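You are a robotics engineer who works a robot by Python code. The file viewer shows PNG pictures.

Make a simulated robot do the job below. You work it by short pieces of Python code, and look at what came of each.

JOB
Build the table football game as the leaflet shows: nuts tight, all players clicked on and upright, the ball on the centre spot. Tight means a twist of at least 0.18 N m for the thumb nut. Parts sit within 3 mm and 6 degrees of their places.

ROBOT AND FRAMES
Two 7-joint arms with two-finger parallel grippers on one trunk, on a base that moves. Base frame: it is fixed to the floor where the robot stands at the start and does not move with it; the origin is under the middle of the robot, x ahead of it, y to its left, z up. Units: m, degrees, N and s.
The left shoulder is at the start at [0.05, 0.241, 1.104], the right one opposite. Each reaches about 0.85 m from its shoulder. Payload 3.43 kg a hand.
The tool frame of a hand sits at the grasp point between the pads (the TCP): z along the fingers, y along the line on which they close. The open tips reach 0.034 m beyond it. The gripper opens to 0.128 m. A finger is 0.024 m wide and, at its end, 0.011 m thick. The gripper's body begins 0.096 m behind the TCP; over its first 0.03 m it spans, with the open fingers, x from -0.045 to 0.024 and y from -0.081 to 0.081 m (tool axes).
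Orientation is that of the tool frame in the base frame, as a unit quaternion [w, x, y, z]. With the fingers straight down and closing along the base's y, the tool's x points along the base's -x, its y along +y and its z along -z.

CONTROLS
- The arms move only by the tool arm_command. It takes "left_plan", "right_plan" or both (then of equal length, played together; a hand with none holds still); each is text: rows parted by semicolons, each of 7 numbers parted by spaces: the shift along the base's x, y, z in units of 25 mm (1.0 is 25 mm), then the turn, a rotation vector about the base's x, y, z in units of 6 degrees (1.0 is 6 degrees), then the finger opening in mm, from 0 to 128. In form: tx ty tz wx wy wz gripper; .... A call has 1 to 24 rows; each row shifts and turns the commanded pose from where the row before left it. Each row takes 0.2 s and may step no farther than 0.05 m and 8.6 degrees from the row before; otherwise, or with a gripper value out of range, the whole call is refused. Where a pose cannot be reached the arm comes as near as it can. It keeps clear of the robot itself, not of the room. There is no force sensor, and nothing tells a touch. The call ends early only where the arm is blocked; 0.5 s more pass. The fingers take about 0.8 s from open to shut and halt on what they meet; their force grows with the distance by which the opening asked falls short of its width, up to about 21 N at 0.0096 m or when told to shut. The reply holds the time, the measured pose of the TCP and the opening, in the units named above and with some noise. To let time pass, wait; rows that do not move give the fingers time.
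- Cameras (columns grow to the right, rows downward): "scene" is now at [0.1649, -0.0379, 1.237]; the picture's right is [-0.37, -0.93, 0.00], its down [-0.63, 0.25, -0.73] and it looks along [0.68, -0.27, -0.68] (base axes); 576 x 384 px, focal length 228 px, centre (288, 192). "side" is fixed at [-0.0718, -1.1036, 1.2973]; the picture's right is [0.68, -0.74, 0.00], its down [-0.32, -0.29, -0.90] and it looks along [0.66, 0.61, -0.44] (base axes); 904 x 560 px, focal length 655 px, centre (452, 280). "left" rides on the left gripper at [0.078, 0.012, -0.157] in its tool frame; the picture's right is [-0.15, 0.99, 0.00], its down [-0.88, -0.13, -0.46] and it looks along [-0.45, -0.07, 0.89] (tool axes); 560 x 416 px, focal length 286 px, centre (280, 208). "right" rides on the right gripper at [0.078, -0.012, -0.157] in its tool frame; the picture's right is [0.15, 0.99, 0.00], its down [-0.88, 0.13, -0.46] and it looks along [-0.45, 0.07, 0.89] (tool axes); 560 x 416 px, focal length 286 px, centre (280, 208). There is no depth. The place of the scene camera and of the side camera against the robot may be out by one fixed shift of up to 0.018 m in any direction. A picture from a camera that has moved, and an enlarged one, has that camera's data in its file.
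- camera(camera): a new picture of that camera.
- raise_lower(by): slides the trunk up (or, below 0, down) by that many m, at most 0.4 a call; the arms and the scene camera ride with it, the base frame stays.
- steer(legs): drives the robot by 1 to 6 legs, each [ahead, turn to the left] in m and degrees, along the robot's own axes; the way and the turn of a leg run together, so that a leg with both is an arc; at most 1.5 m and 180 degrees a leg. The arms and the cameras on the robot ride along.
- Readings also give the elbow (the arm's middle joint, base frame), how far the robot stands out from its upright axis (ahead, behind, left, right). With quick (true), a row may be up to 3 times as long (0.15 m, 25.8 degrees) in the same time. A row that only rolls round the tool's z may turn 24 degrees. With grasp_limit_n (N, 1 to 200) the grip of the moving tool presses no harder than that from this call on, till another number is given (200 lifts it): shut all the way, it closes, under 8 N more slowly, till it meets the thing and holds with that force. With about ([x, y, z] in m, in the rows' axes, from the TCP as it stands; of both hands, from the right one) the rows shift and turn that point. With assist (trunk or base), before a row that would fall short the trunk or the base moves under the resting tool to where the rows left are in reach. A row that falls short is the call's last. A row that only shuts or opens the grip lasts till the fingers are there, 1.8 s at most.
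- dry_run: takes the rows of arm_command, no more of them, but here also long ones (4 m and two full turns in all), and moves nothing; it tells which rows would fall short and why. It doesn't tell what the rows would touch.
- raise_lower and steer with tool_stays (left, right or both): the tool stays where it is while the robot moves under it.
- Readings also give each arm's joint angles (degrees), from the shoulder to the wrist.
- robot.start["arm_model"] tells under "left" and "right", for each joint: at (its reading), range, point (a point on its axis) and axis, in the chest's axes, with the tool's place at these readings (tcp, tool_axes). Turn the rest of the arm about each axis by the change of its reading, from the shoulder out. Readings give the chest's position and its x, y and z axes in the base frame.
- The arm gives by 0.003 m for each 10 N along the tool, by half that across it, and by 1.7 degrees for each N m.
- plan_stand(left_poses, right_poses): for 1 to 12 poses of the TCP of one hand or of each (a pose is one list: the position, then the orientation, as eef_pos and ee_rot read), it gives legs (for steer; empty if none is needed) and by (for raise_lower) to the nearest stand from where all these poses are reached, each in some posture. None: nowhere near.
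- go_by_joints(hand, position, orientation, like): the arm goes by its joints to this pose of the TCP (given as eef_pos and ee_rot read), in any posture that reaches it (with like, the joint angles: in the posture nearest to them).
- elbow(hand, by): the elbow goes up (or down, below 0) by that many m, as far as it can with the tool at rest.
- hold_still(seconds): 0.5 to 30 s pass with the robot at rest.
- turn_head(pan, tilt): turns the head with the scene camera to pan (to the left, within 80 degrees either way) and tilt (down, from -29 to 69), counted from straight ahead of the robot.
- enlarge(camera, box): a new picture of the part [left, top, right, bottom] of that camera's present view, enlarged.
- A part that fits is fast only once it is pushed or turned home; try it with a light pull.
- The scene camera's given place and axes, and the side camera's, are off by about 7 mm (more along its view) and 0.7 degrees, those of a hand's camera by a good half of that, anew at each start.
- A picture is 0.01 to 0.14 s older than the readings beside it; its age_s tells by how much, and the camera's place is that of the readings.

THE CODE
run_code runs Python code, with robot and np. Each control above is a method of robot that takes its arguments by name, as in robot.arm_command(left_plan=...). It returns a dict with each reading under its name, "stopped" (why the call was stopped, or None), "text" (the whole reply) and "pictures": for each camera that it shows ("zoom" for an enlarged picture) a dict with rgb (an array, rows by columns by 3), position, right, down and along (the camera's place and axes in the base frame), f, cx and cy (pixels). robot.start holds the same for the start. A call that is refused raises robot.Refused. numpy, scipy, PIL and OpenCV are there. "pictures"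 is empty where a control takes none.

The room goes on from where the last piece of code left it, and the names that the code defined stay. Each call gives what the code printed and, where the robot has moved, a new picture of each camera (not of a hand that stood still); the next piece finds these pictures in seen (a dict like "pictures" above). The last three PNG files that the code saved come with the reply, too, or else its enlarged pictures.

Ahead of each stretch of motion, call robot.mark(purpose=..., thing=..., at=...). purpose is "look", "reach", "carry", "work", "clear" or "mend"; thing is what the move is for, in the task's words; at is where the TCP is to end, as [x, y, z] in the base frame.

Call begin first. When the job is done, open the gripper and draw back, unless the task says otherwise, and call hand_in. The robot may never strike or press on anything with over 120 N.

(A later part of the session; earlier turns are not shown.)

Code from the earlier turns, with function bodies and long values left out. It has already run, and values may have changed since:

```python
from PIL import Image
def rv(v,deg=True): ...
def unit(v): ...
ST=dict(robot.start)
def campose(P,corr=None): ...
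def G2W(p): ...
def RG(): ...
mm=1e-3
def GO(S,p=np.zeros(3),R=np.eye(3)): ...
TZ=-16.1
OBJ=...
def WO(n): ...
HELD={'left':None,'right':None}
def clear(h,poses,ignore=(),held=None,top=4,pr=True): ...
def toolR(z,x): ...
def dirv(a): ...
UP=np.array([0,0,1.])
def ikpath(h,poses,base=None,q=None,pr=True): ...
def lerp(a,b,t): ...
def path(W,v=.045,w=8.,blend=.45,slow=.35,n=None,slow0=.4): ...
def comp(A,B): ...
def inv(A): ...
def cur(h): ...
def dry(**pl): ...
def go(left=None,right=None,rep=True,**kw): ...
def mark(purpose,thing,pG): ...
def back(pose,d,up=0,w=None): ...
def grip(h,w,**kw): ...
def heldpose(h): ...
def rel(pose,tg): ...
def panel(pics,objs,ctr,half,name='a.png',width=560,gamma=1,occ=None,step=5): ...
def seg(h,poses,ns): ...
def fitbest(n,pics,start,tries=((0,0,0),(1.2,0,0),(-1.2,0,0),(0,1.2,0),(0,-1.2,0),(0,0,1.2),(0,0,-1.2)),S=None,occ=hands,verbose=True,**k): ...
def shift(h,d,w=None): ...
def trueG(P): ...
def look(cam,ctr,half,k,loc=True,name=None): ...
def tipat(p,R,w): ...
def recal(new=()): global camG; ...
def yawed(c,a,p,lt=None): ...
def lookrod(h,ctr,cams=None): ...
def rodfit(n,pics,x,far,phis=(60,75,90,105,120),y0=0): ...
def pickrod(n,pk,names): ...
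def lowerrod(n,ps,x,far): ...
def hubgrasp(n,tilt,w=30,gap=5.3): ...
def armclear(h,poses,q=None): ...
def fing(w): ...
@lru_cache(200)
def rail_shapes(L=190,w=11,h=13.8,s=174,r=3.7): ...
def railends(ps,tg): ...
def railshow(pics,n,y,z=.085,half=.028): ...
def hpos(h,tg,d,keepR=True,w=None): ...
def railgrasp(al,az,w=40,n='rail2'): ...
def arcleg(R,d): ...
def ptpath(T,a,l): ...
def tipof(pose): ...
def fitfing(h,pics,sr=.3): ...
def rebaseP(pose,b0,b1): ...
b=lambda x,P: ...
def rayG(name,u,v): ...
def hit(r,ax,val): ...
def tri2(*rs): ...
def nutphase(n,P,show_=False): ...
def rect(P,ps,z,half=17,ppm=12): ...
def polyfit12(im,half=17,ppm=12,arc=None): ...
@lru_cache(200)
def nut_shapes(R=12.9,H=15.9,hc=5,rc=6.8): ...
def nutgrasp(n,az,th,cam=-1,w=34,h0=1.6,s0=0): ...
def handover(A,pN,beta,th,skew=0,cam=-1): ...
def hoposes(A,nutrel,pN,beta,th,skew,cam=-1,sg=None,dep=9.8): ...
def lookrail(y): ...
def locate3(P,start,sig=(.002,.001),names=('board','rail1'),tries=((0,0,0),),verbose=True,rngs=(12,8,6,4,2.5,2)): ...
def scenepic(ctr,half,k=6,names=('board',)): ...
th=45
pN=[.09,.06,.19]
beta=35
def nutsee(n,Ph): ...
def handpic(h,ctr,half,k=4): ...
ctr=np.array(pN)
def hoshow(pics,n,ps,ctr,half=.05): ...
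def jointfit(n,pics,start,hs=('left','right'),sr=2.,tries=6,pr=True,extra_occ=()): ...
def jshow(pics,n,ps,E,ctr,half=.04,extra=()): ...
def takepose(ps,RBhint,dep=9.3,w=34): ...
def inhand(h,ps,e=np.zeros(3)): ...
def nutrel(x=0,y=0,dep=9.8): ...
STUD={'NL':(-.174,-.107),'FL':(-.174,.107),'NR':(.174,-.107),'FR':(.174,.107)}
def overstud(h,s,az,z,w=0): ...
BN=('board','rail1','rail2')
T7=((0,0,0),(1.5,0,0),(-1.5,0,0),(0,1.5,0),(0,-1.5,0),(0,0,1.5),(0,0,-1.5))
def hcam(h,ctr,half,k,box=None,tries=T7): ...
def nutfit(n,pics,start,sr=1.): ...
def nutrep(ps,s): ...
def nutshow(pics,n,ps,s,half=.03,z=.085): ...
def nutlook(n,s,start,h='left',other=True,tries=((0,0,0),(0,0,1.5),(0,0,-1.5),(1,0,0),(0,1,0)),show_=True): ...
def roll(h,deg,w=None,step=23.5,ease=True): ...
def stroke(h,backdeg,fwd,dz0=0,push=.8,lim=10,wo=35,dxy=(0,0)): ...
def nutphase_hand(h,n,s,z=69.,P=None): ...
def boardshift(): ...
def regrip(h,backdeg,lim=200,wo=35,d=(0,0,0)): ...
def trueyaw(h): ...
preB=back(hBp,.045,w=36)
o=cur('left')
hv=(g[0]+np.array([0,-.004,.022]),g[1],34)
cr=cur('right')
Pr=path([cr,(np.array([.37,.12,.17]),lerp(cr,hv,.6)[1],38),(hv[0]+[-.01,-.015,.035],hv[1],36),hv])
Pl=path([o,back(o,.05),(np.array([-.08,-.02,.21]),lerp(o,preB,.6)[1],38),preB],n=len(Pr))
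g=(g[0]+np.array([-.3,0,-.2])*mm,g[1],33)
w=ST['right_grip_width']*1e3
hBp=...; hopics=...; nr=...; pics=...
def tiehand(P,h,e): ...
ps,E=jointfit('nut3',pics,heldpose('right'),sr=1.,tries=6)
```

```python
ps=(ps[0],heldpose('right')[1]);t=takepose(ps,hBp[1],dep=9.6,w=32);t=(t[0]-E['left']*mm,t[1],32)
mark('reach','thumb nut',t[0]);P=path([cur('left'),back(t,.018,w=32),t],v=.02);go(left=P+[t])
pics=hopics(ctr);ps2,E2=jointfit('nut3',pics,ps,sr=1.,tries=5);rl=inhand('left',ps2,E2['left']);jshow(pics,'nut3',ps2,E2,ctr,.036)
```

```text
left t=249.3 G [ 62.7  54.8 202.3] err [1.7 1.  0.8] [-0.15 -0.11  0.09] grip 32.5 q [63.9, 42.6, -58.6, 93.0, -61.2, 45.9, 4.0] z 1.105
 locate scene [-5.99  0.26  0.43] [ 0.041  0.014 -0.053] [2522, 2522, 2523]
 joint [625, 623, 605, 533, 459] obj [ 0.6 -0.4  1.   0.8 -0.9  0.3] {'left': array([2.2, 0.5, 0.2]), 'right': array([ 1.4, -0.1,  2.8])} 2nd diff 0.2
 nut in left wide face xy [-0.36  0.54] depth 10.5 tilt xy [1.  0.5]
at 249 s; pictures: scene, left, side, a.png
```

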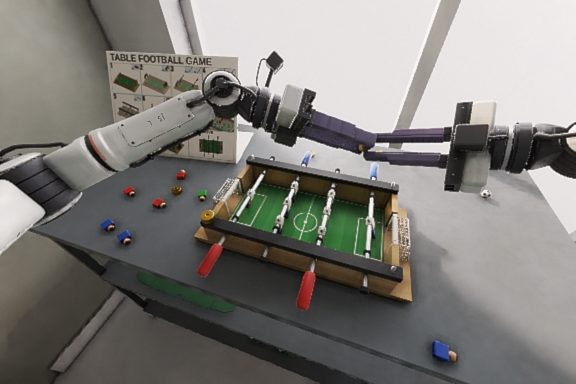

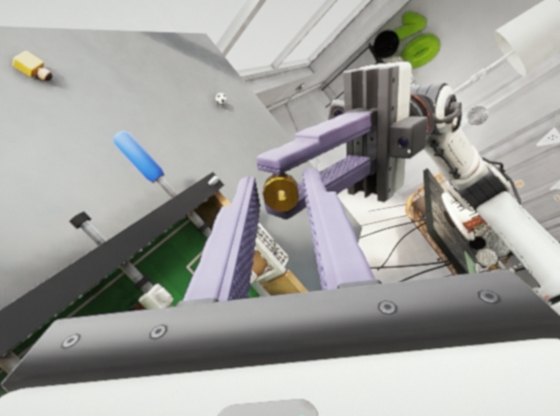

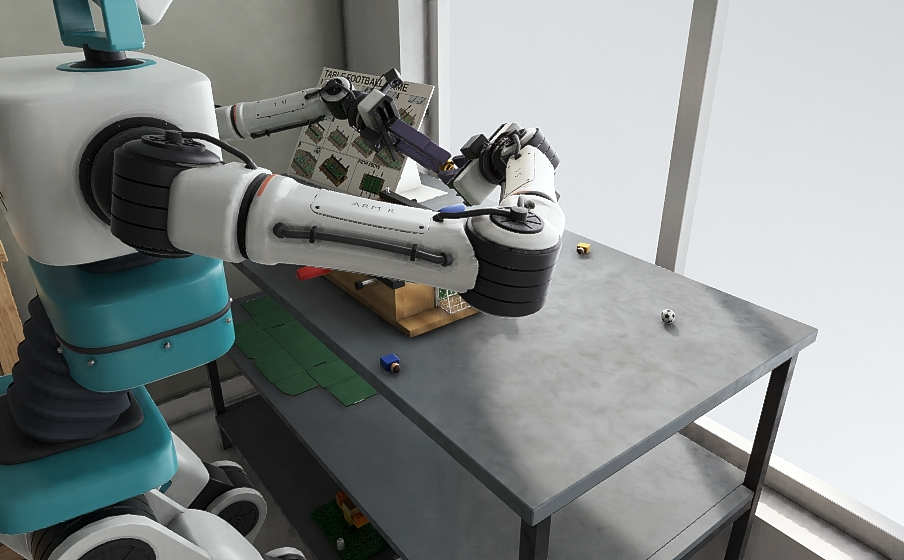

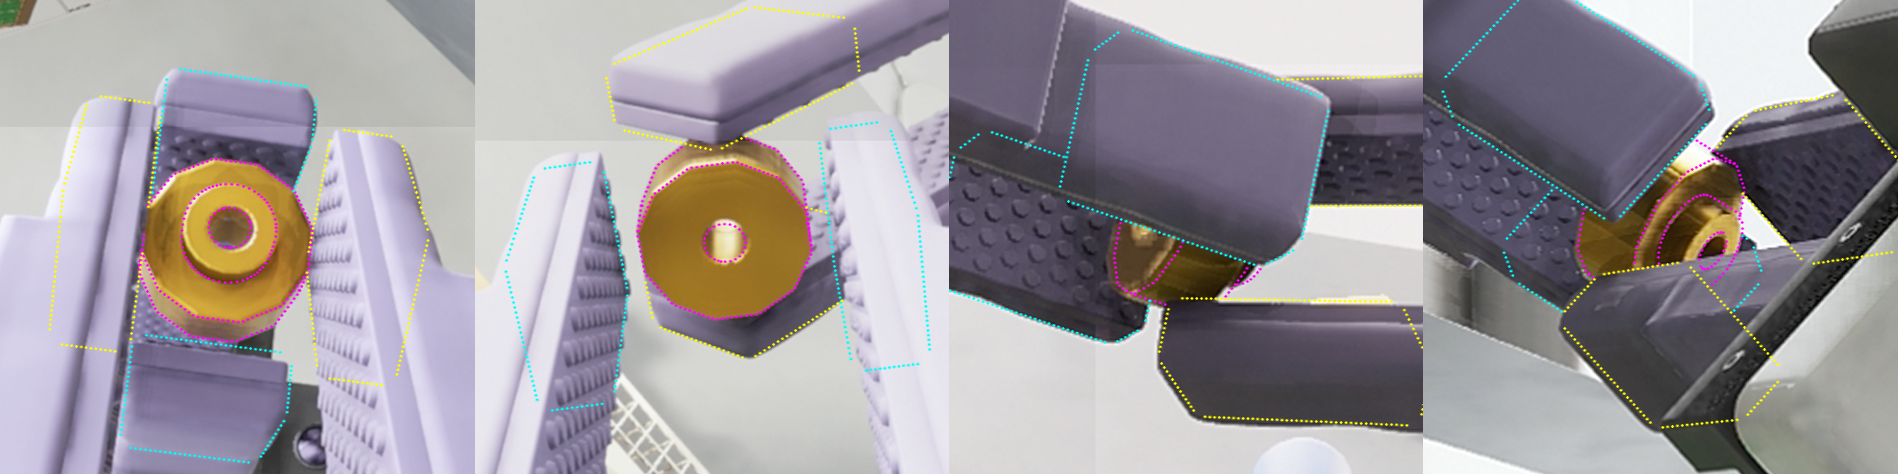

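```python
grip('left',0,grasp_limit_n=5);grip('left',0,grasp_limit_n=12);w=ST['left_grip_width']*1e3
assert 24<w<26.5
HELD['right']=None;HELD['left']=('nut3',*nutrel(-.3,0,10.4));OBJ['nut3'][1:]=heldpose('left')
def azfor(h,s,j7,az0):
    az=az0
    for i in range(3):
        hv=overstud(h,s,az,94);Q,_=ikpath(h,path([cur(h),lerp(cur(h),hv,.5),hv]),pr=False);az+=(j7-np.degrees(Q[-1][6]))*(1 if h=='left' else -1)
    return az
def tostud(h,s,az,z=90):
    c=cur(h);hv=overstud(h,s,az,z);sg=1 if h=='left' else -1
    az0=np.degrees(np.arctan2(c[1][1,0],c[1][0,0]));R0=toolR(-UP,dirv(az0));tot=(az-az0)%360 if h=='left' else -((az0-az)%360)
    def Rt(f,fl): return rv([0,0,tot*f])@lerp((c[0],c[1],0),(c[0],R0,0),fl)[1]
    b0=back(c,.03,.005,0);mid=(b0[0]*.45+hv[0]*.55);mid[2]=max(.2,hv[0][2]+.06)
    c1=(b0[0],c[1],0)
    return path([c,c1,(mid,Rt(.42,.75),0),(hv[0]+[0,0,.03],Rt(.9,1),0),hv],w=8.3),hv
az=azfor('left','FL',156,190);Pl,hv=tostud('left','FL',az);print(az,len(Pl));clear('left',Pl);ikpath('left',Pl)
cr=cur('right');o=(cr[0],cr[1],42);Pr=path([o,(cr[0]+.045*unit(-cr[1][:,2]*.8+cur('left')[1][:,2]*.5),cr[1],42)],n=4)
ok=dry(left=Pl,right=Pr+[Pr[-1]]*(len(Pl)-len(Pr)))
Image.fromarray(np.zeros((8,8,3),np.uint8)).save('a.png')
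```

```text
left t=250.2 G [ 62.6  55.  202. ] err [1.6 1.2 0.5] [-0.15 -0.11  0.09] grip 24.9 q [63.9, 42.6, -58.6, 92.9, -61.2, 45.9, 4.0] z 1.105
 left t=250.7 G [ 62.7  55.  202. ] err [1.7 1.2 0.5] [-0.24 -0.1   0.02] grip 24.9 q [63.9, 42.6, -58.6, 93.0, -61.2, 45.9, 4.0] z 1.105
220.00072014992216 23
 clear left ['held-board 9@22', 'fing-board 15@22', 'held-rail1 21@22', 'fing-rail1 27@22']
 ik left maxerr 0.0@22 end [ 99.  31. -96.  57. -83.  93. 156.] min j4 56 j7 4..156 j6 45..96
 dry: every row is in reach
at 251 s; pictures: scene, left, side, a.png
```

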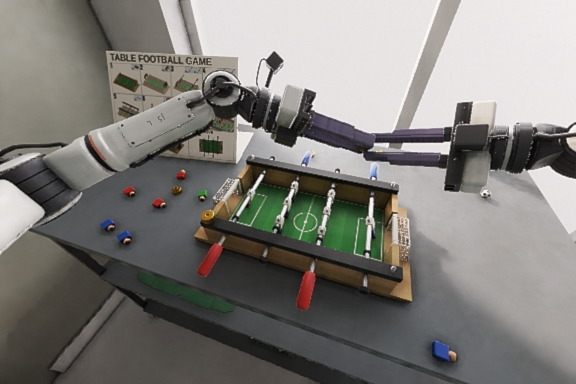

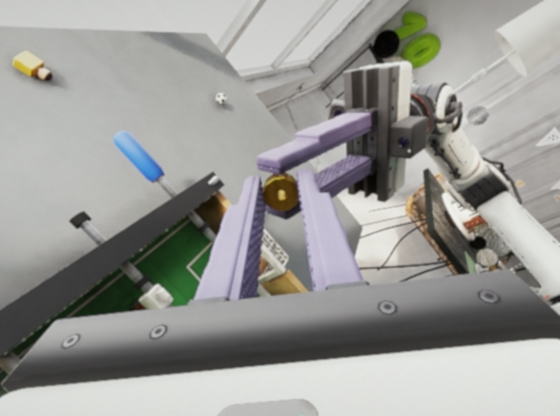

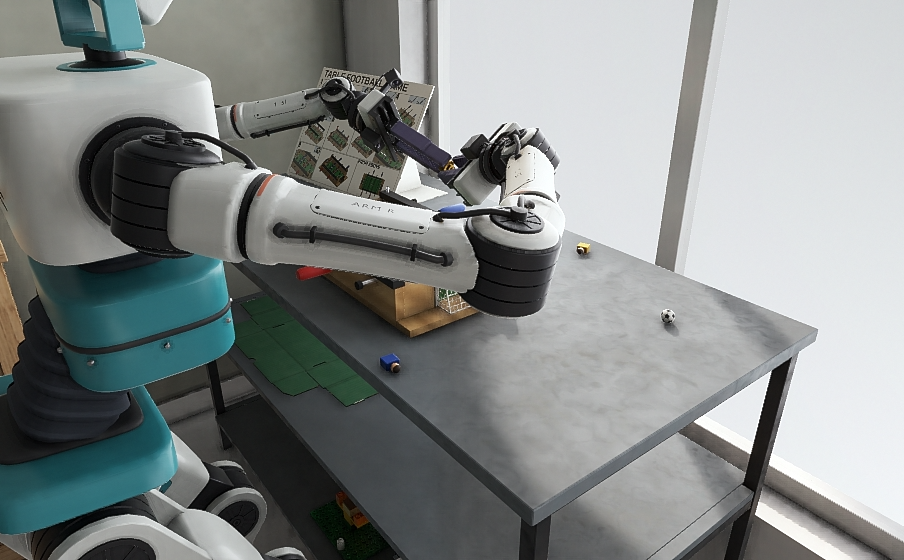

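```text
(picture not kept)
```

```python
mark('carry','thumb nut',hv[0]);grip('right',42);go(left=Pl+[hv],right=Pr)
def nutlook(n,s,start,h='left',cams=('other',),tries=((0,0,0),(0,0,1.5),(0,0,-1.5),(1,0,0),(0,1,0),(-1,0,0),(0,-1,0)),show_=True,obox=None):
    pics=[scenepic([0.0,0,.06],(.28,.19),names=BN),hcam(h,0,0,3,box=[0,0,560,280],tries=T7[:3])];oh='right' if h=='left' else 'left'
    if 'other' in cams: pics.append(hcam(oh,0,0,5,box=obox or [250,0,520,250],tries=T7[:5]))
    if 'side' in cams:
        P=look('side',[0,0,.05],(.24,.13),6);locate3(P,P['d'].copy(),sig=(.001,.0005),names=BN);pics.append(P)
    ps=fitbest(n,pics,start,sr=1.,step=3,tries=tries);d=nutrep(ps,s);OBJ[n][1:]=ps
    if show_: nutshow(pics,n,ps,s,.03,.08)
    return ps,d,pics
ps,d,pics=nutlook('nut3','FL',heldpose('left'))
```

```text
right t=251.5 G [124.2  58.1 194.6] err [ 1.1 -0.1  2. ] [ 0.09 -0.19 -0.08] grip 41.8 q [75.4, 44.9, -76.4, 92.4, -47.5, 37.3, 85.9] z 1.105
 left t=257.1 G [-174.4  106.9  128.7] err [-0.2  0.1 -0.8] [-0.11  0.04  0.19] grip 24.8 q [93.7, 30.9, -85.7, 56.9, -90.8, 97.1, 156.1] z 1.105
 right t=257.1 G [169.2  55.5 196.5] err [ 1.3 -0.2  0.4] [ 0.09 -0.19 -0.08] grip 41.8 q [73.3, 50.3, -73.2, 92.3, -44.0, 42.4, 81.5] z 1.105
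 locate scene [-6.03  0.32  0.36] [ 0.036  0.006 -0.057] [2504, 2503, 2503]
 locate left [ 0.27 -2.25  0.65] [-0.009 -0.04  -0.146] [972, 970, 972]
 locate right [ 2.34 -1.13 -1.13] [ 0.082 -0.15   0.127] [1516, 1517, 1578, 1517, 1566]
 scores [152, 152, 151, 151, 151, 151, 150] spread [0.  0.  0.  0.  0.1 0.  0. ]
 nut collar: dx,dy [0.36 1.27] z 90.49 tilt [-0.4 -0.7]
at 257 s; pictures: scene, right, left, side, a.png
```

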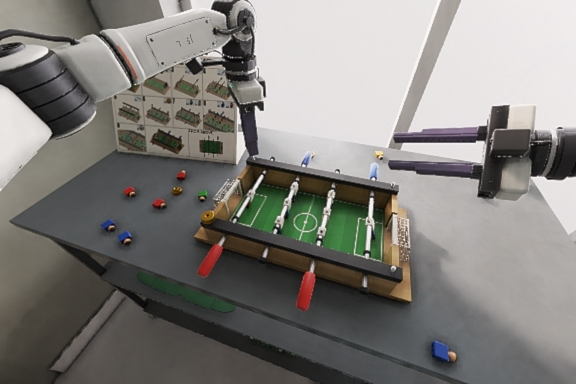

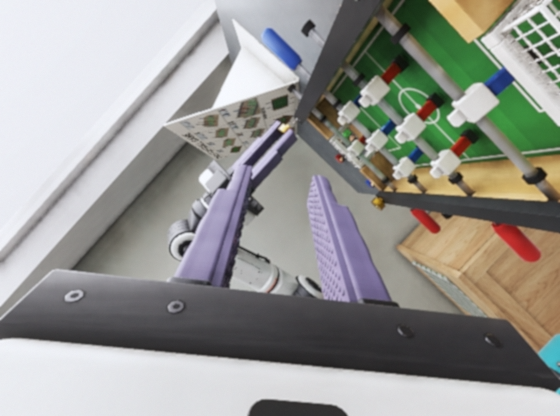

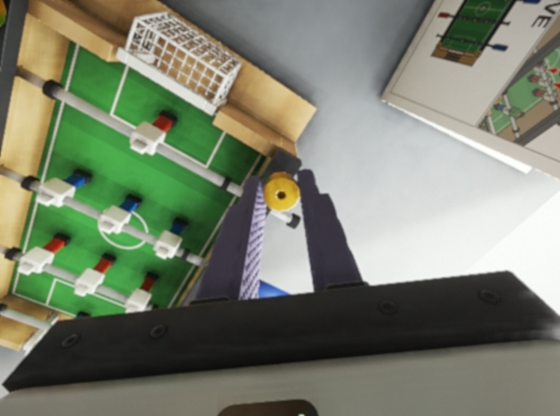

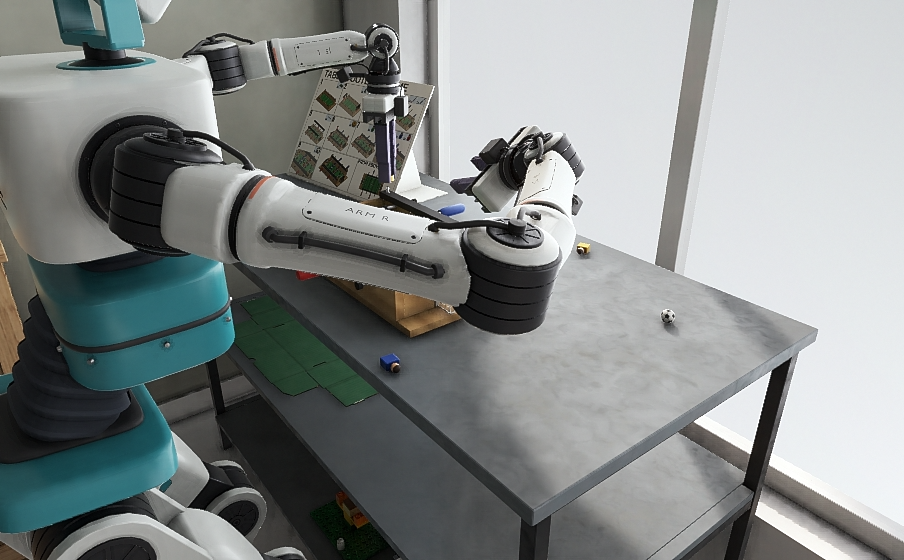

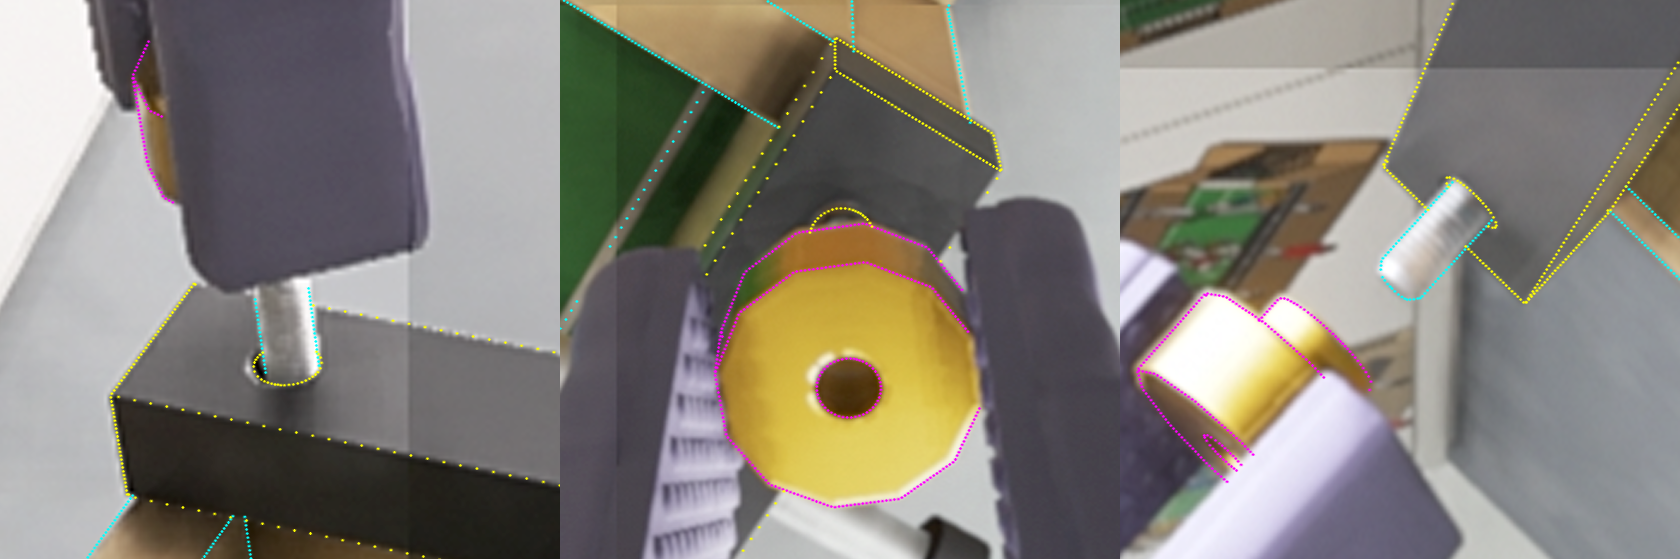

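```python
p1=shift('left',[-d[0],-d[1],-6]);p2=shift('left',[-d[0],-d[1],78-d[2]]);go(left=seg('left',[p1,p2,p2],[2,3,1]))
ps,d,pics=nutlook('nut3','FL',(np.array([*STUD['FL'],.0785]),ps[1]),tries=((0,0,0),(0,0,1.5),(0,0,-1.5),(0,0,2.5)))
```

```text
left t=258.5 G [-174.7  106.   117.2] err [-0.1  0.5  0.2] [-0.11  0.04  0.19] grip 24.8 q [92.5, 31.5, -85.9, 58.0, -91.2, 95.8, 156.6] z 1.105
 locate scene [-5.94  0.32  0.33] [ 0.037  0.014 -0.054] [2488, 2486, 2487]
 locate left [-0.83 -1.1   1.87] [ 0.044  0.009 -0.153] [886, 887, 886]
 locate right [ 2.35 -1.24 -1.03] [ 0.068 -0.18   0.142] [1498, 1499, 1500, 1499, 1554]
 scores [163, 163, 162, 162] spread [0. 0. 0. 0.]
 nut collar: dx,dy [ 0.22 -0.22] z 78.23 tilt [-0.4 -0.6]
at 259 s; pictures: scene, left, side, a.png
```

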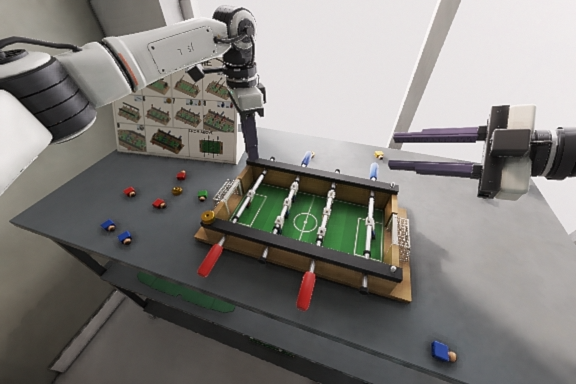

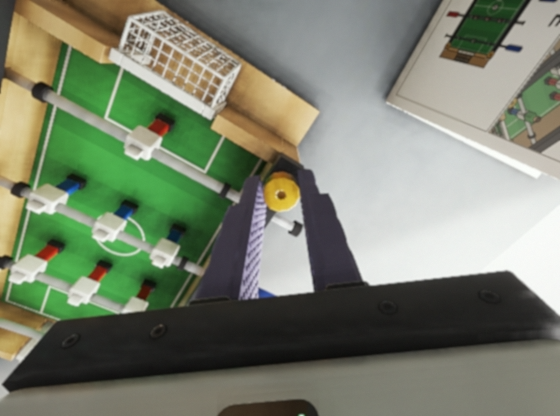

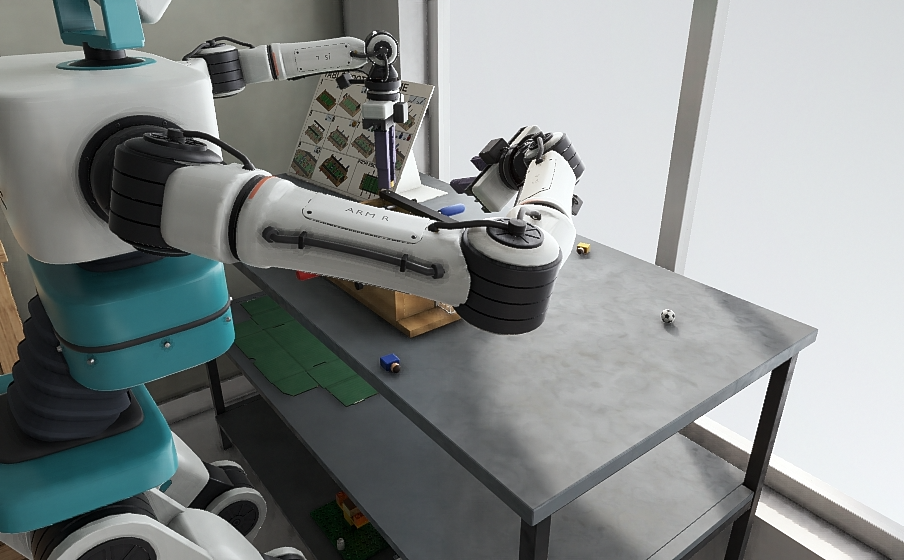

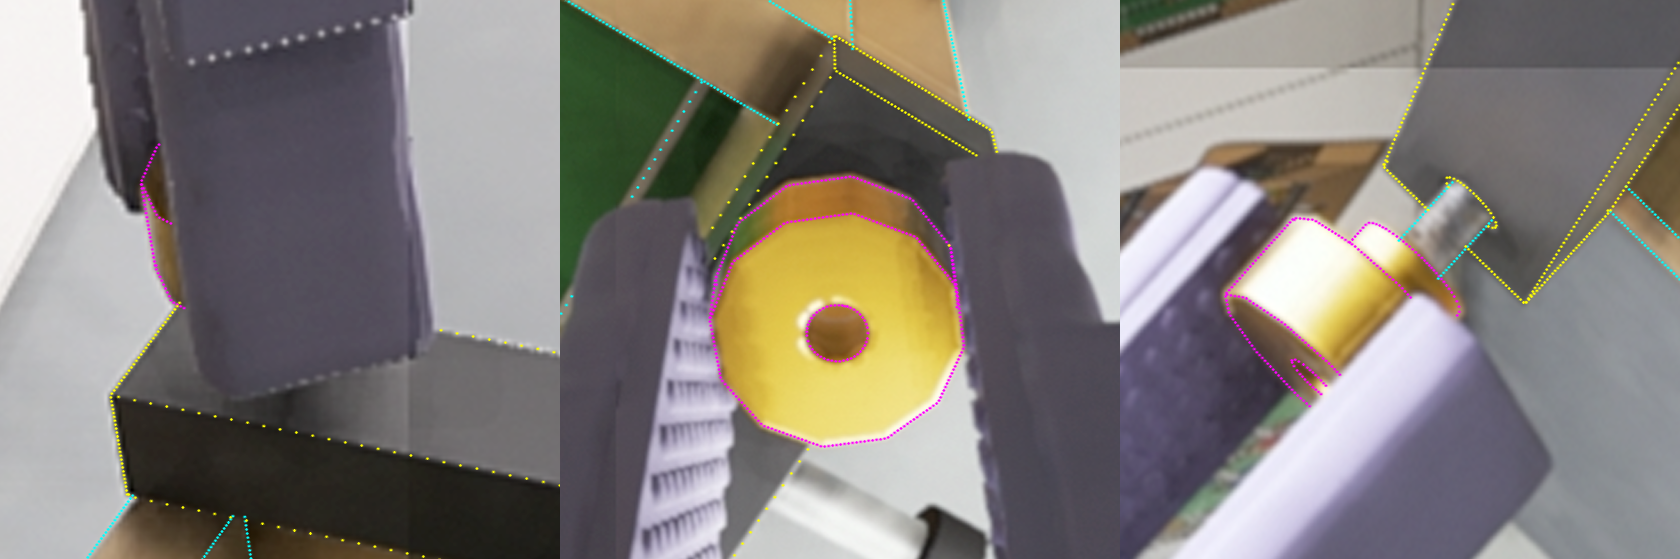

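```python
p=shift('left',[-.15,.15,70.9-d[2]]);go(left=seg('left',[p],[3]),rep=False)
mark('work','thumb nut',p[0]);go(left=roll('left',314))
ps,d,pics=nutlook('nut3','FL',(np.array([*STUD['FL'],.0718]),rv([0,0,-314])@ps[1]),tries=((0,0,0),(0,0,1),(0,0,-1)))
```

```text
left t=262.7 G [-175.3  106.1  110.4] err [-0.5  0.4  0.7] [ 0.01 -0.11 -0.19] grip 24.8 q [91.6, 31.7, -85.4, 58.2, -91.5, 95.2, -157.8] z 1.105
 locate scene [-6.02  0.33  0.3 ] [ 0.041  0.003 -0.053] [2469, 2469, 2470]
 locate left [ 1.06 -3.94  1.06] [0.108 0.278 0.929] [982, 982, 981]
 locate right [ 2.34 -1.03 -1.17] [ 0.09  -0.141  0.117] [1513, 1512, 1575, 1514, 1569]
 scores [154, 154, 153] spread [0. 0. 0.]
 nut collar: dx,dy [-0.08  0.05] z 72.16 tilt [-0.4 -0.4]
at 263 s; pictures: scene, left, side, a.png
```

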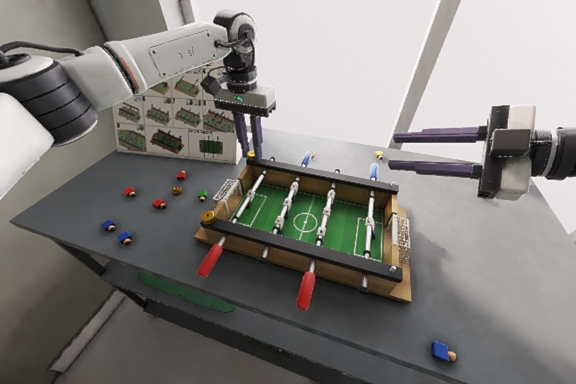

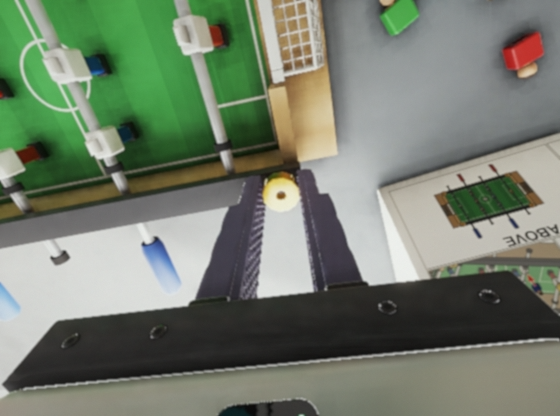

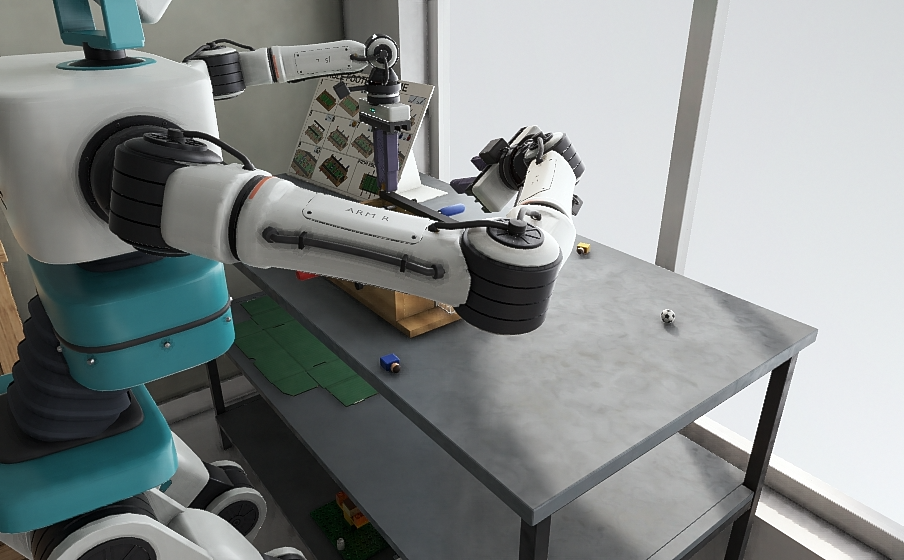

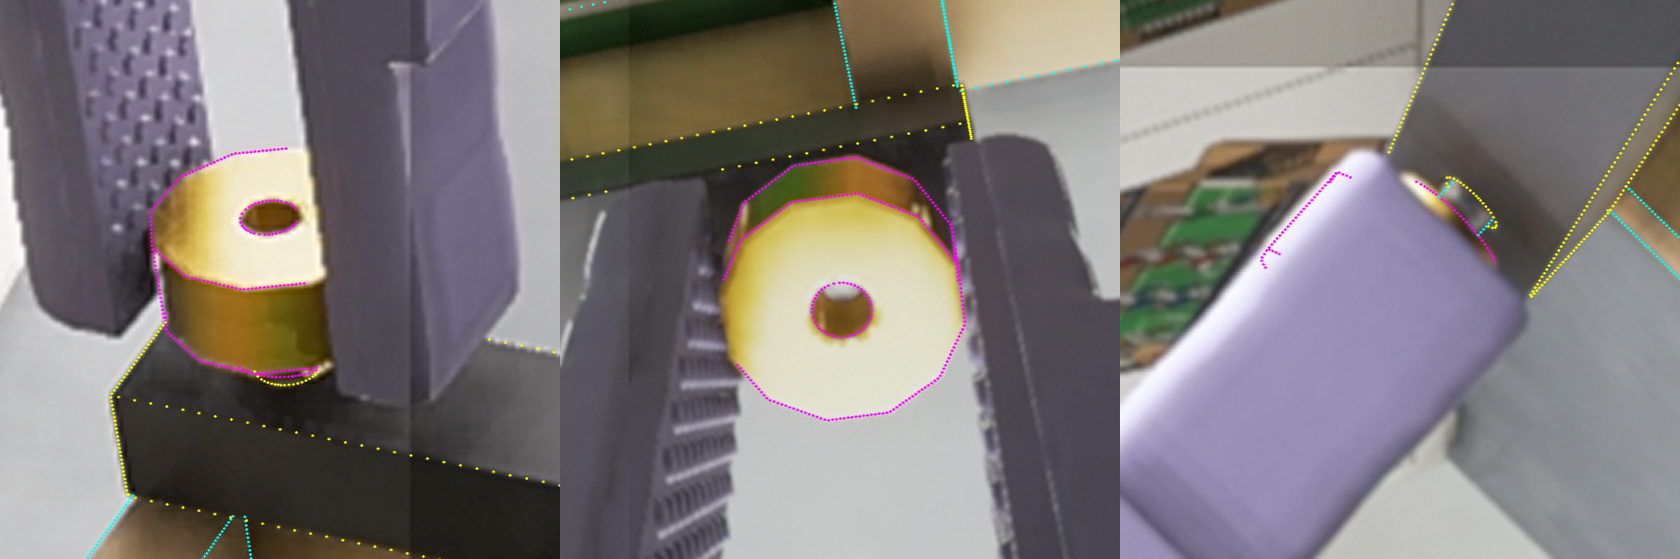

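```python
go(left=roll('left',7),rep=False)
stroke('left',330,330,dz0=.6,push=1.0,lim=10);stroke('left',330,330,dz0=0,push=.8,lim=10);stroke('left',330,330,dz0=0,push=.8,lim=10)
ps,d,pics=nutlook('nut3','FL',(np.array([*STUD['FL'],.0694]),rv([0,0,-7])@ps[1]),tries=((0,0,0),(0,0,1),(0,0,-1)))
```

```text
left t=272.8 G [-174.5  106.2  109.1] err [ 0.3  0.5 -0.2] [-0.   -0.11 -0.03] grip 24.7 q [90.7, 31.7, -85.2, 58.4, -92.2, 94.8, -164.5] z 1.113
 regrip width 24.8
 left t=282.3 G [-174.1  105.9  108.5] err [ 0.6  0.2 -0. ] [-0.11  0.    0.08] grip 24.6 q [89.6, 31.7, -84.9, 58.4, -92.8, 94.0, -164.5] z 1.122
 regrip width 24.6
 left t=292.1 G [-173.9  106.1  108.5] err [0.8 0.4 0.8] [-0.11  0.    0.2 ] grip 24.8 q [89.2, 31.7, -84.5, 58.4, -93.2, 94.1, -164.4] z 1.122
 regrip width 24.8
 locate scene [-6.02  0.33  0.35] [ 0.039  0.008 -0.056] [2482, 2485, 2483]
 locate left [ 1.32 -0.26  1.2 ] [-0.05   0.242  0.398] [952, 953, 952]
 locate right [ 2.24 -1.05 -1.11] [ 0.086 -0.146  0.114] [1482, 1480, 1540, 1482, 1530]
 scores [150, 150, 149] spread [0. 0. 0.]
 nut collar: dx,dy [-0.21  0.03] z 69.27 tilt [-0.4 -0.1]
at 292 s; pictures: scene, left, side, a.png
```

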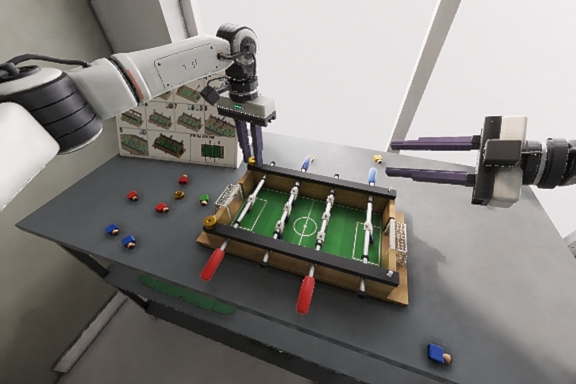

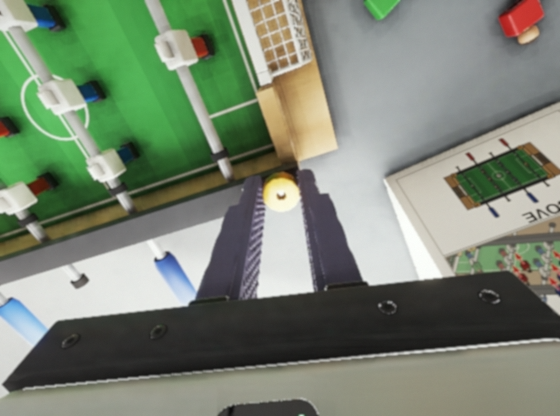

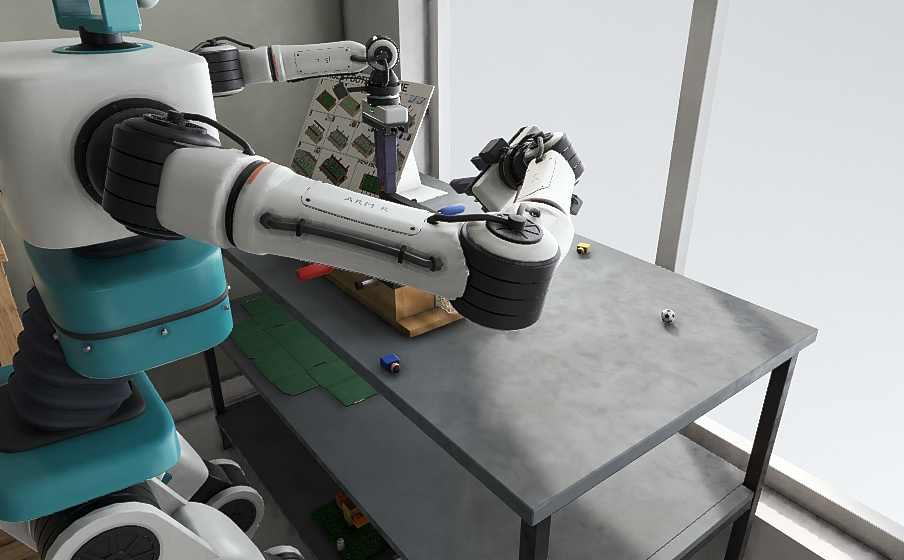

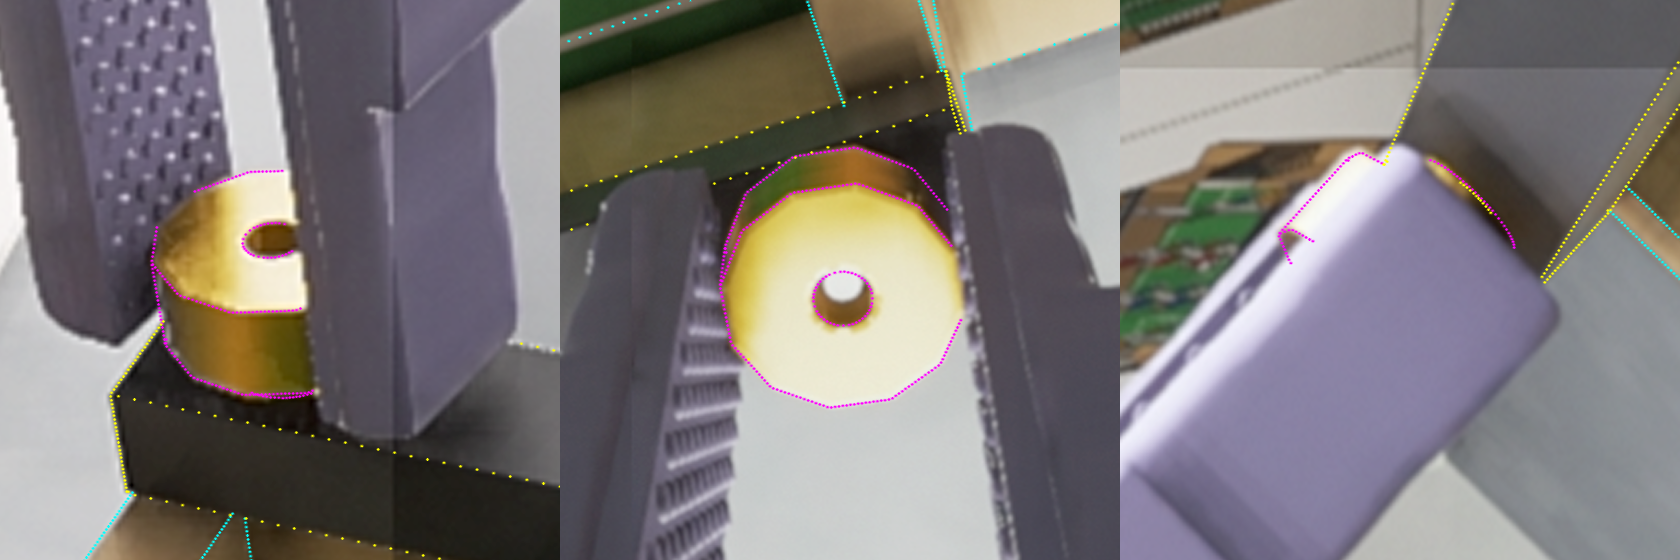

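```python
def tighten(h,n,s,first,steps=(40,20,40),room=330):
    go(**{h:roll(h,first)+[roll(h,first)[-1]]});im,rp=nutphase_hand(h,n,s,68.7);ims=[im];used=first;slip=abs(rp)>3.5
    return ims,rp
regrip('left',330,d=(0,0,-.3));ims,rp=tighten('left','nut3','FL',250)
Image.fromarray(np.hstack(ims)).save('a.png')
```

```text
left t=297.1 G [-174.   106.4  108.1] err [0.7 0.7 0.7] [0.12 0.44 0.21] grip 24.3 q [87.1, 31.5, -80.2, 58.8, -96.8, 95.8, 165.8] z 1.123
 left t=299.9 G [-174.3  105.5  106.6] err [ 0.5 -0.2 -0.8] [ 0.23 -0.1  -0.05] grip 25.2 q [88.7, 32.0, -83.7, 58.9, -93.8, 93.9, -84.5] z 1.123
 locate left [ 1.22 -0.57  1.3 ] [0.031 0.046 0.672] [1002, 1004]
 hand az -20.3 lag 0.69 | nut vertex 11, flats ahead of fingers (ccw) -13.7 grip 25.2 read yaw err -0.05 [13.1  -0.25  0.25]
at 300 s; pictures: scene, left, side, a.png
```

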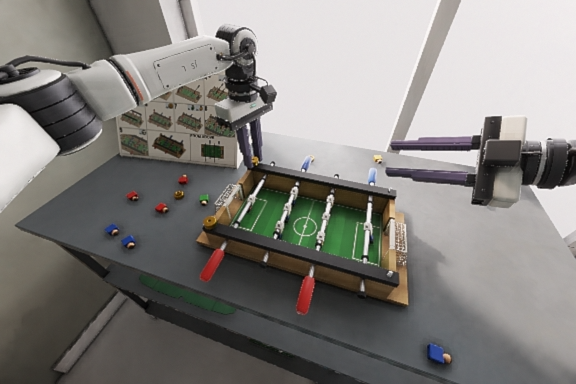

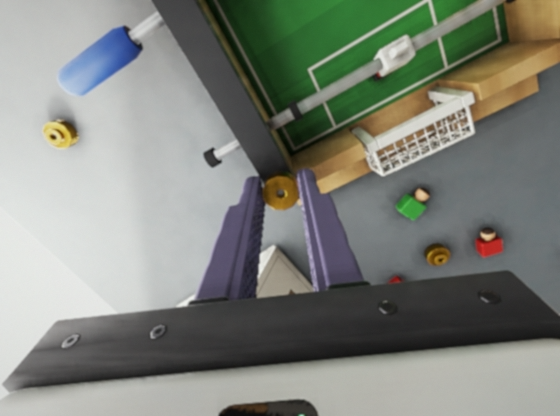

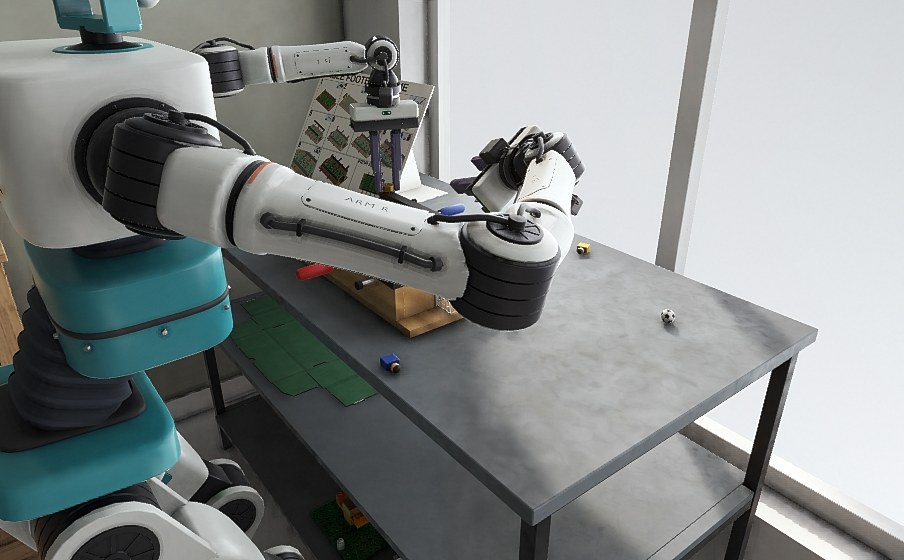

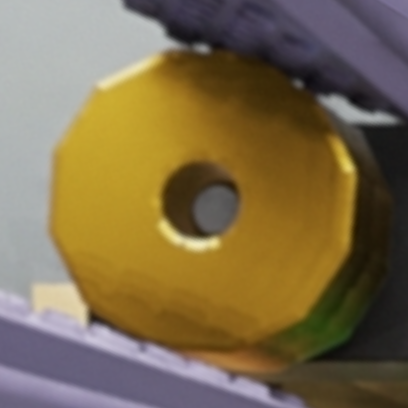

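```python
ims,rp=tighten('left','nut3','FL',52);Image.fromarray(np.hstack(ims)).save('a.png')
y0=trueyaw('left');mark('clear','thumb nut',cur('left')[0]+[0,0,.05]);c=cur('left');go(left=[(c[0],c[1],38)]);y1=trueyaw('left');print('spring-back %.2f deg -> %.2f Nm'%(y0-y1,(y0-y1)/1.7));boardshift()
```

```text
left t=300.9 G [-174.3  105.9  107.9] err [0.4 0.2 0.5] [-0.11 -0.03  0.28] grip 24.9 q [89.0, 31.7, -84.2, 58.6, -93.4, 94.1, -136.2] z 1.123
 locate left [ 2.36 -1.39  1.02] [-0.231  0.197  0.213] [954, 955]
 hand az -72.6 lag 0.42 | nut vertex 10, flats ahead of fingers (ccw) 7.6 grip 24.9 read yaw err 0.28 [12.9   0.    0.25]
 locate left [ 2.32 -1.4   1.04] [-0.227  0.187  0.219] [1044, 1042]
 true-cmd [ 1.39  1.88 -0.45] [-0.309 -0.189  0.428] q7 -136.2
 left t=301.8 G [-174.7  105.7  107.7] err [0.  0.  0.3] [-0.14  0.08  0.17] grip 37.8 q [89.0, 31.7, -84.3, 58.6, -93.4, 94.2, -136.3] z 1.123
 locate left [ 2.36 -1.29  1.09] [-0.007  0.232 -0.035] [1071, 1072]
 true-cmd [ 0.67  1.61 -0.6 ] [-0.425  0.117  0.049] q7 -136.3
spring-back 0.38 deg -> 0.22 Nm
 board shift (side cam) [ 0.07 -0.45  0.11] 619
at 302 s; pictures: scene, left, side, a.png
```

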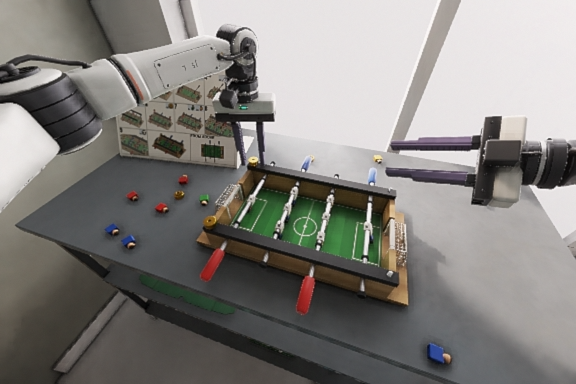

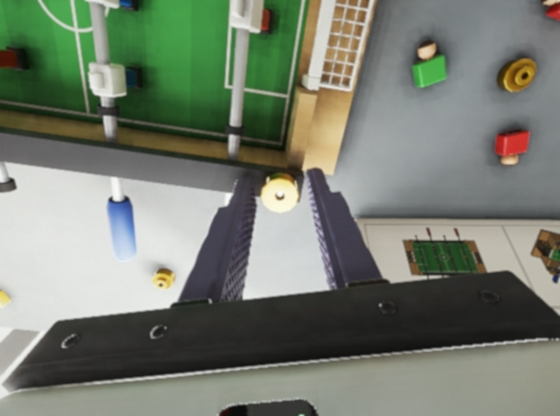

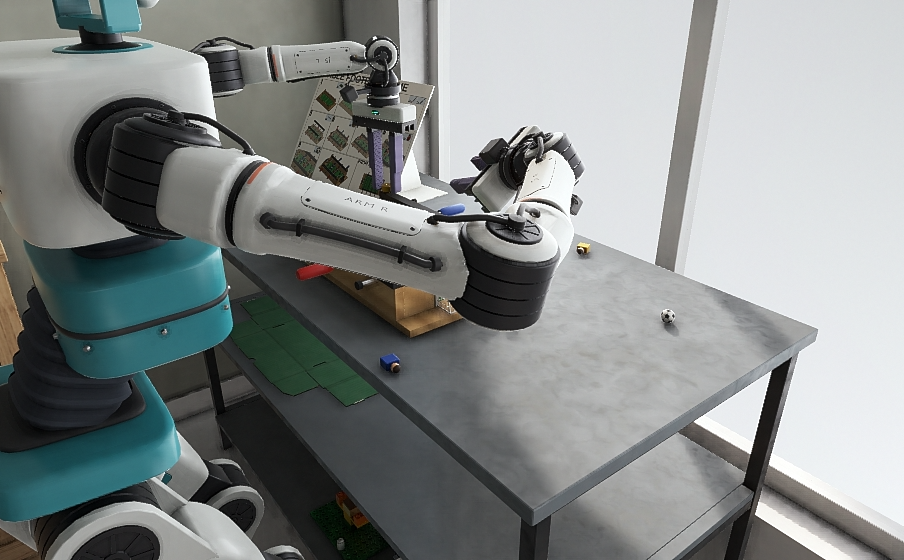

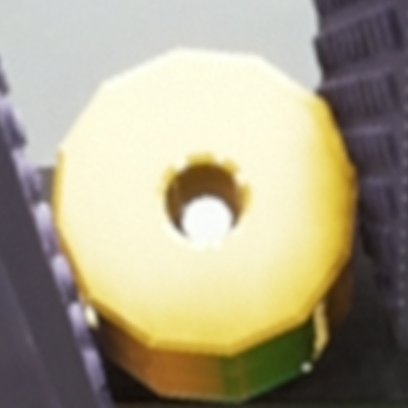

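```python
HELD['left']=None;OBJ['nut3'][1:]=[np.array([*STUD['FL'],.06865]),rv([0,0,10])]
PL9=hcam('left',0,0,5,box=[0,0,560,300],tries=T7[:3])
for n in('nut2','nut1'):
    ps=fitbest(n,[PL9,pics[0]],OBJ[n][1:],flat=True,sr=.01,step=3);print(n,rel(ps,OBJ[n][1:]))
    im=rect(PL9,(ps[0]*[1,1,0],np.eye(3)),TZ+10.9);print(polyfit12(im))
o=cur('left')
for az in(-85,-115,-145,-175):
    for t_ in(45,38):
        g=nutgrasp('nut2',az,t_,w=33,h0=1.2);print(az,t_,end=' ');clear('left',[g],ignore=('table','nut2'),top=3)
        P=path([o,back(o,.05),(g[0]+[-.02,-.03,.1],lerp(o,g,.85)[1],36),back(g,0,.03),g]);ikpath('left',P)
Image.fromarray(im).save('a.png')
```

```text
locate left [ 2.35 -1.39  1.14] [ 0.013  0.228 -0.038] [1162, 1162, 754]
 scores [140, 136, 135, 135, 135, 134, 134] spread [0.  3.  1.6 1.6 1.6 1.6 1.6]
nut2 (array([-0.0435,  0.4764, -1.2801]), array([-0.0005,  0.0002, -0.    ]))
{'r': np.float64(13.96), 'amp': np.float64(0.294), 'vertex': np.float64(26.8), 'c': array([-2.32, -3.9 ])}
 scores [225, 225, 224, 224, 221, 110, 105] spread [0.  1.  0.  0.  1.2 2.5 1.7]
nut1 (array([-0.3849,  0.9997,  0.1554]), array([0.001 , 0.0006, 0.0001]))
{'r': np.float64(12.69), 'amp': np.float64(0.079), 'vertex': np.float64(26.1), 'c': array([-0.05,  0.12])}
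-85 45  clear left ['body-b3 -6@0', 'fing-b3 5@0', 'body-rk 7@0']
 ik left maxerr 0.0@1 end [  77.   13.  -93.   48. -135.   47.   61.] min j4 48 j7 -137..61 j6 47..97
-85 38  clear left ['body-b3 8@0', 'fing-b3 15@0', 'body-rk 19@0']
 ik left maxerr 0.0@1 end [  80.    8.  -95.   36. -119.   48.   47.] min j4 36 j7 -137..47 j6 48..97
-115 45  clear left ['body-b3 -4@0', 'fing-b3 3@0', 'body-rail1 6@0']
 ik left maxerr 0.0@5 end [ 74.  21. -86.  45. -98.  33.  -1.] min j4 42 j7 -137..1 j6 33..97
-115 38  clear left ['fing-b3 6@0', 'body-b3 8@0', 'body-rail1 22@0']
 ik left maxerr 0.0@6 end [ 77.  14. -86.  32. -92.  42.  -9.] min j4 32 j7 -137..-7 j6 42..97
-145 45  clear left ['body-rk 14@0', 'body-rail1 20@0', 'body-nut3 20@0']
 ik left maxerr 136.2@15 end [ 77.   5. -68.   5. -64.  60. -81.] min j4 5 j7 -137..-67 j6 55..98
-145 38  clear left ['body-rk 26@0', 'body-rail1 26@0', 'fing-b3 29@0']
 ik left maxerr 409.8@15 end [ 79.   1. -76.   5. -66.  60. -74.] min j4 5 j7 -137..-70 j6 60..98
-175 45  clear left ['body-leaflet -14@0', 'fing-b3 42@0', 'body-rk 43@0']
 ik left maxerr 407.6@14 end [  79.    5.  -70.   17.  -62.   89. -116.] min j4 5 j7 -146..-114 j6 89..102
-175 38  clear left ['body-leaflet 7@0', 'fing-b3 42@0', 'body-rk 44@0']
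 ik left maxerr 566.3@13 end [  85.  -10.  -75.    5.  -63.   95. -125.] min j4 5 j7 -146..-125 j6 95..101
at 302 s; pictures: a.png
```

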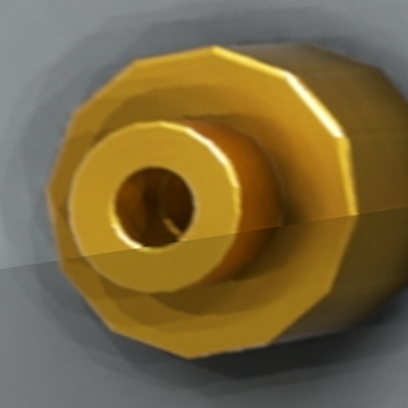

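```python
th=36;pN=[.10,.06,.19];ctr=np.array(pN)
g=nutgrasp('nut2',-85,th,w=33,h0=1.2);nr=comp(inv(g[:2]),OBJ['nut2'][1:]);hA,hBp,nn=hoposes('left',nr,pN,beta,th,0);preB=back(hBp,.045,w=36)
hv=(g[0]+np.array([0,0,.024]),g[1],34)
azo=np.degrees(np.arctan2(o[1][1,0],o[1][0,0]));print(azo)
m1=(np.array([-.15,.135,.17]),rv([0,0,55])@o[1],38);m2=(np.array([-.085,.205,.15]),lerp((o[0],rv([0,0,115])@o[1],38),g,.45)[1],36)
Pl=path([o,back(o,.035),m1,m2,(hv[0]+[0,-.005,.035],hv[1],35),hv],w=8.3)
Pr=path([cur('right'),preB],n=len(Pl))
print(len(Pl));clear('left',Pl+[g],ignore=('table',),top=6);clear('right',Pr);Q,_=ikpath('left',Pl+[g]);ikpath('right',Pr);armclear('left',Pl+[g]);dry(left=Pl+[g],right=Pr+[Pr[-1]])
P=path([g,(g[0]+[0,0,.08],g[1],0),(np.array([-.02,.16,.2]),lerp(g,hA,.45)[1],0),hA]);ikpath('left',P,q=Q[-1]);clear('left',P,ignore=('table','nut2'));print(len(P))
Image.fromarray(np.zeros((8,8,3),np.uint8)).save('a.png')
```

```text
-72.99950776693277
24
 clear left ['fing-nut2 4@24', 'body-b3 11@24', 'fing-nut3 16@0', 'fing-b3 18@24', 'body-rk 23@24', 'fing-board 25@0']
 clear right []
 ik left maxerr 0.0@8 end [  81.    5.  -99.   31. -111.   48.   42.] min j4 31 j7 -136..45 j6 48..97
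 ik right maxerr 0.0@0 end [ 56.  46. -51.  91. -54.  52.  -7.] min j4 91 j7 -7..78 j6 43..52
 arm clear (np.float64(0.09191451714099445), 'rail1', 24)
 dry: every row is in reach
 ik left maxerr 0.0@0 end [ 63.  41. -63.  87. -49.  44.  79.] min j4 35 j7 43..79 j6 44..71
 clear left ['fing-b3 29@0', 'body-b3 38@0', 'body-rk 42@0', 'body-r3 42@0']
17
at 302 s; pictures: scene, side, a.png
```

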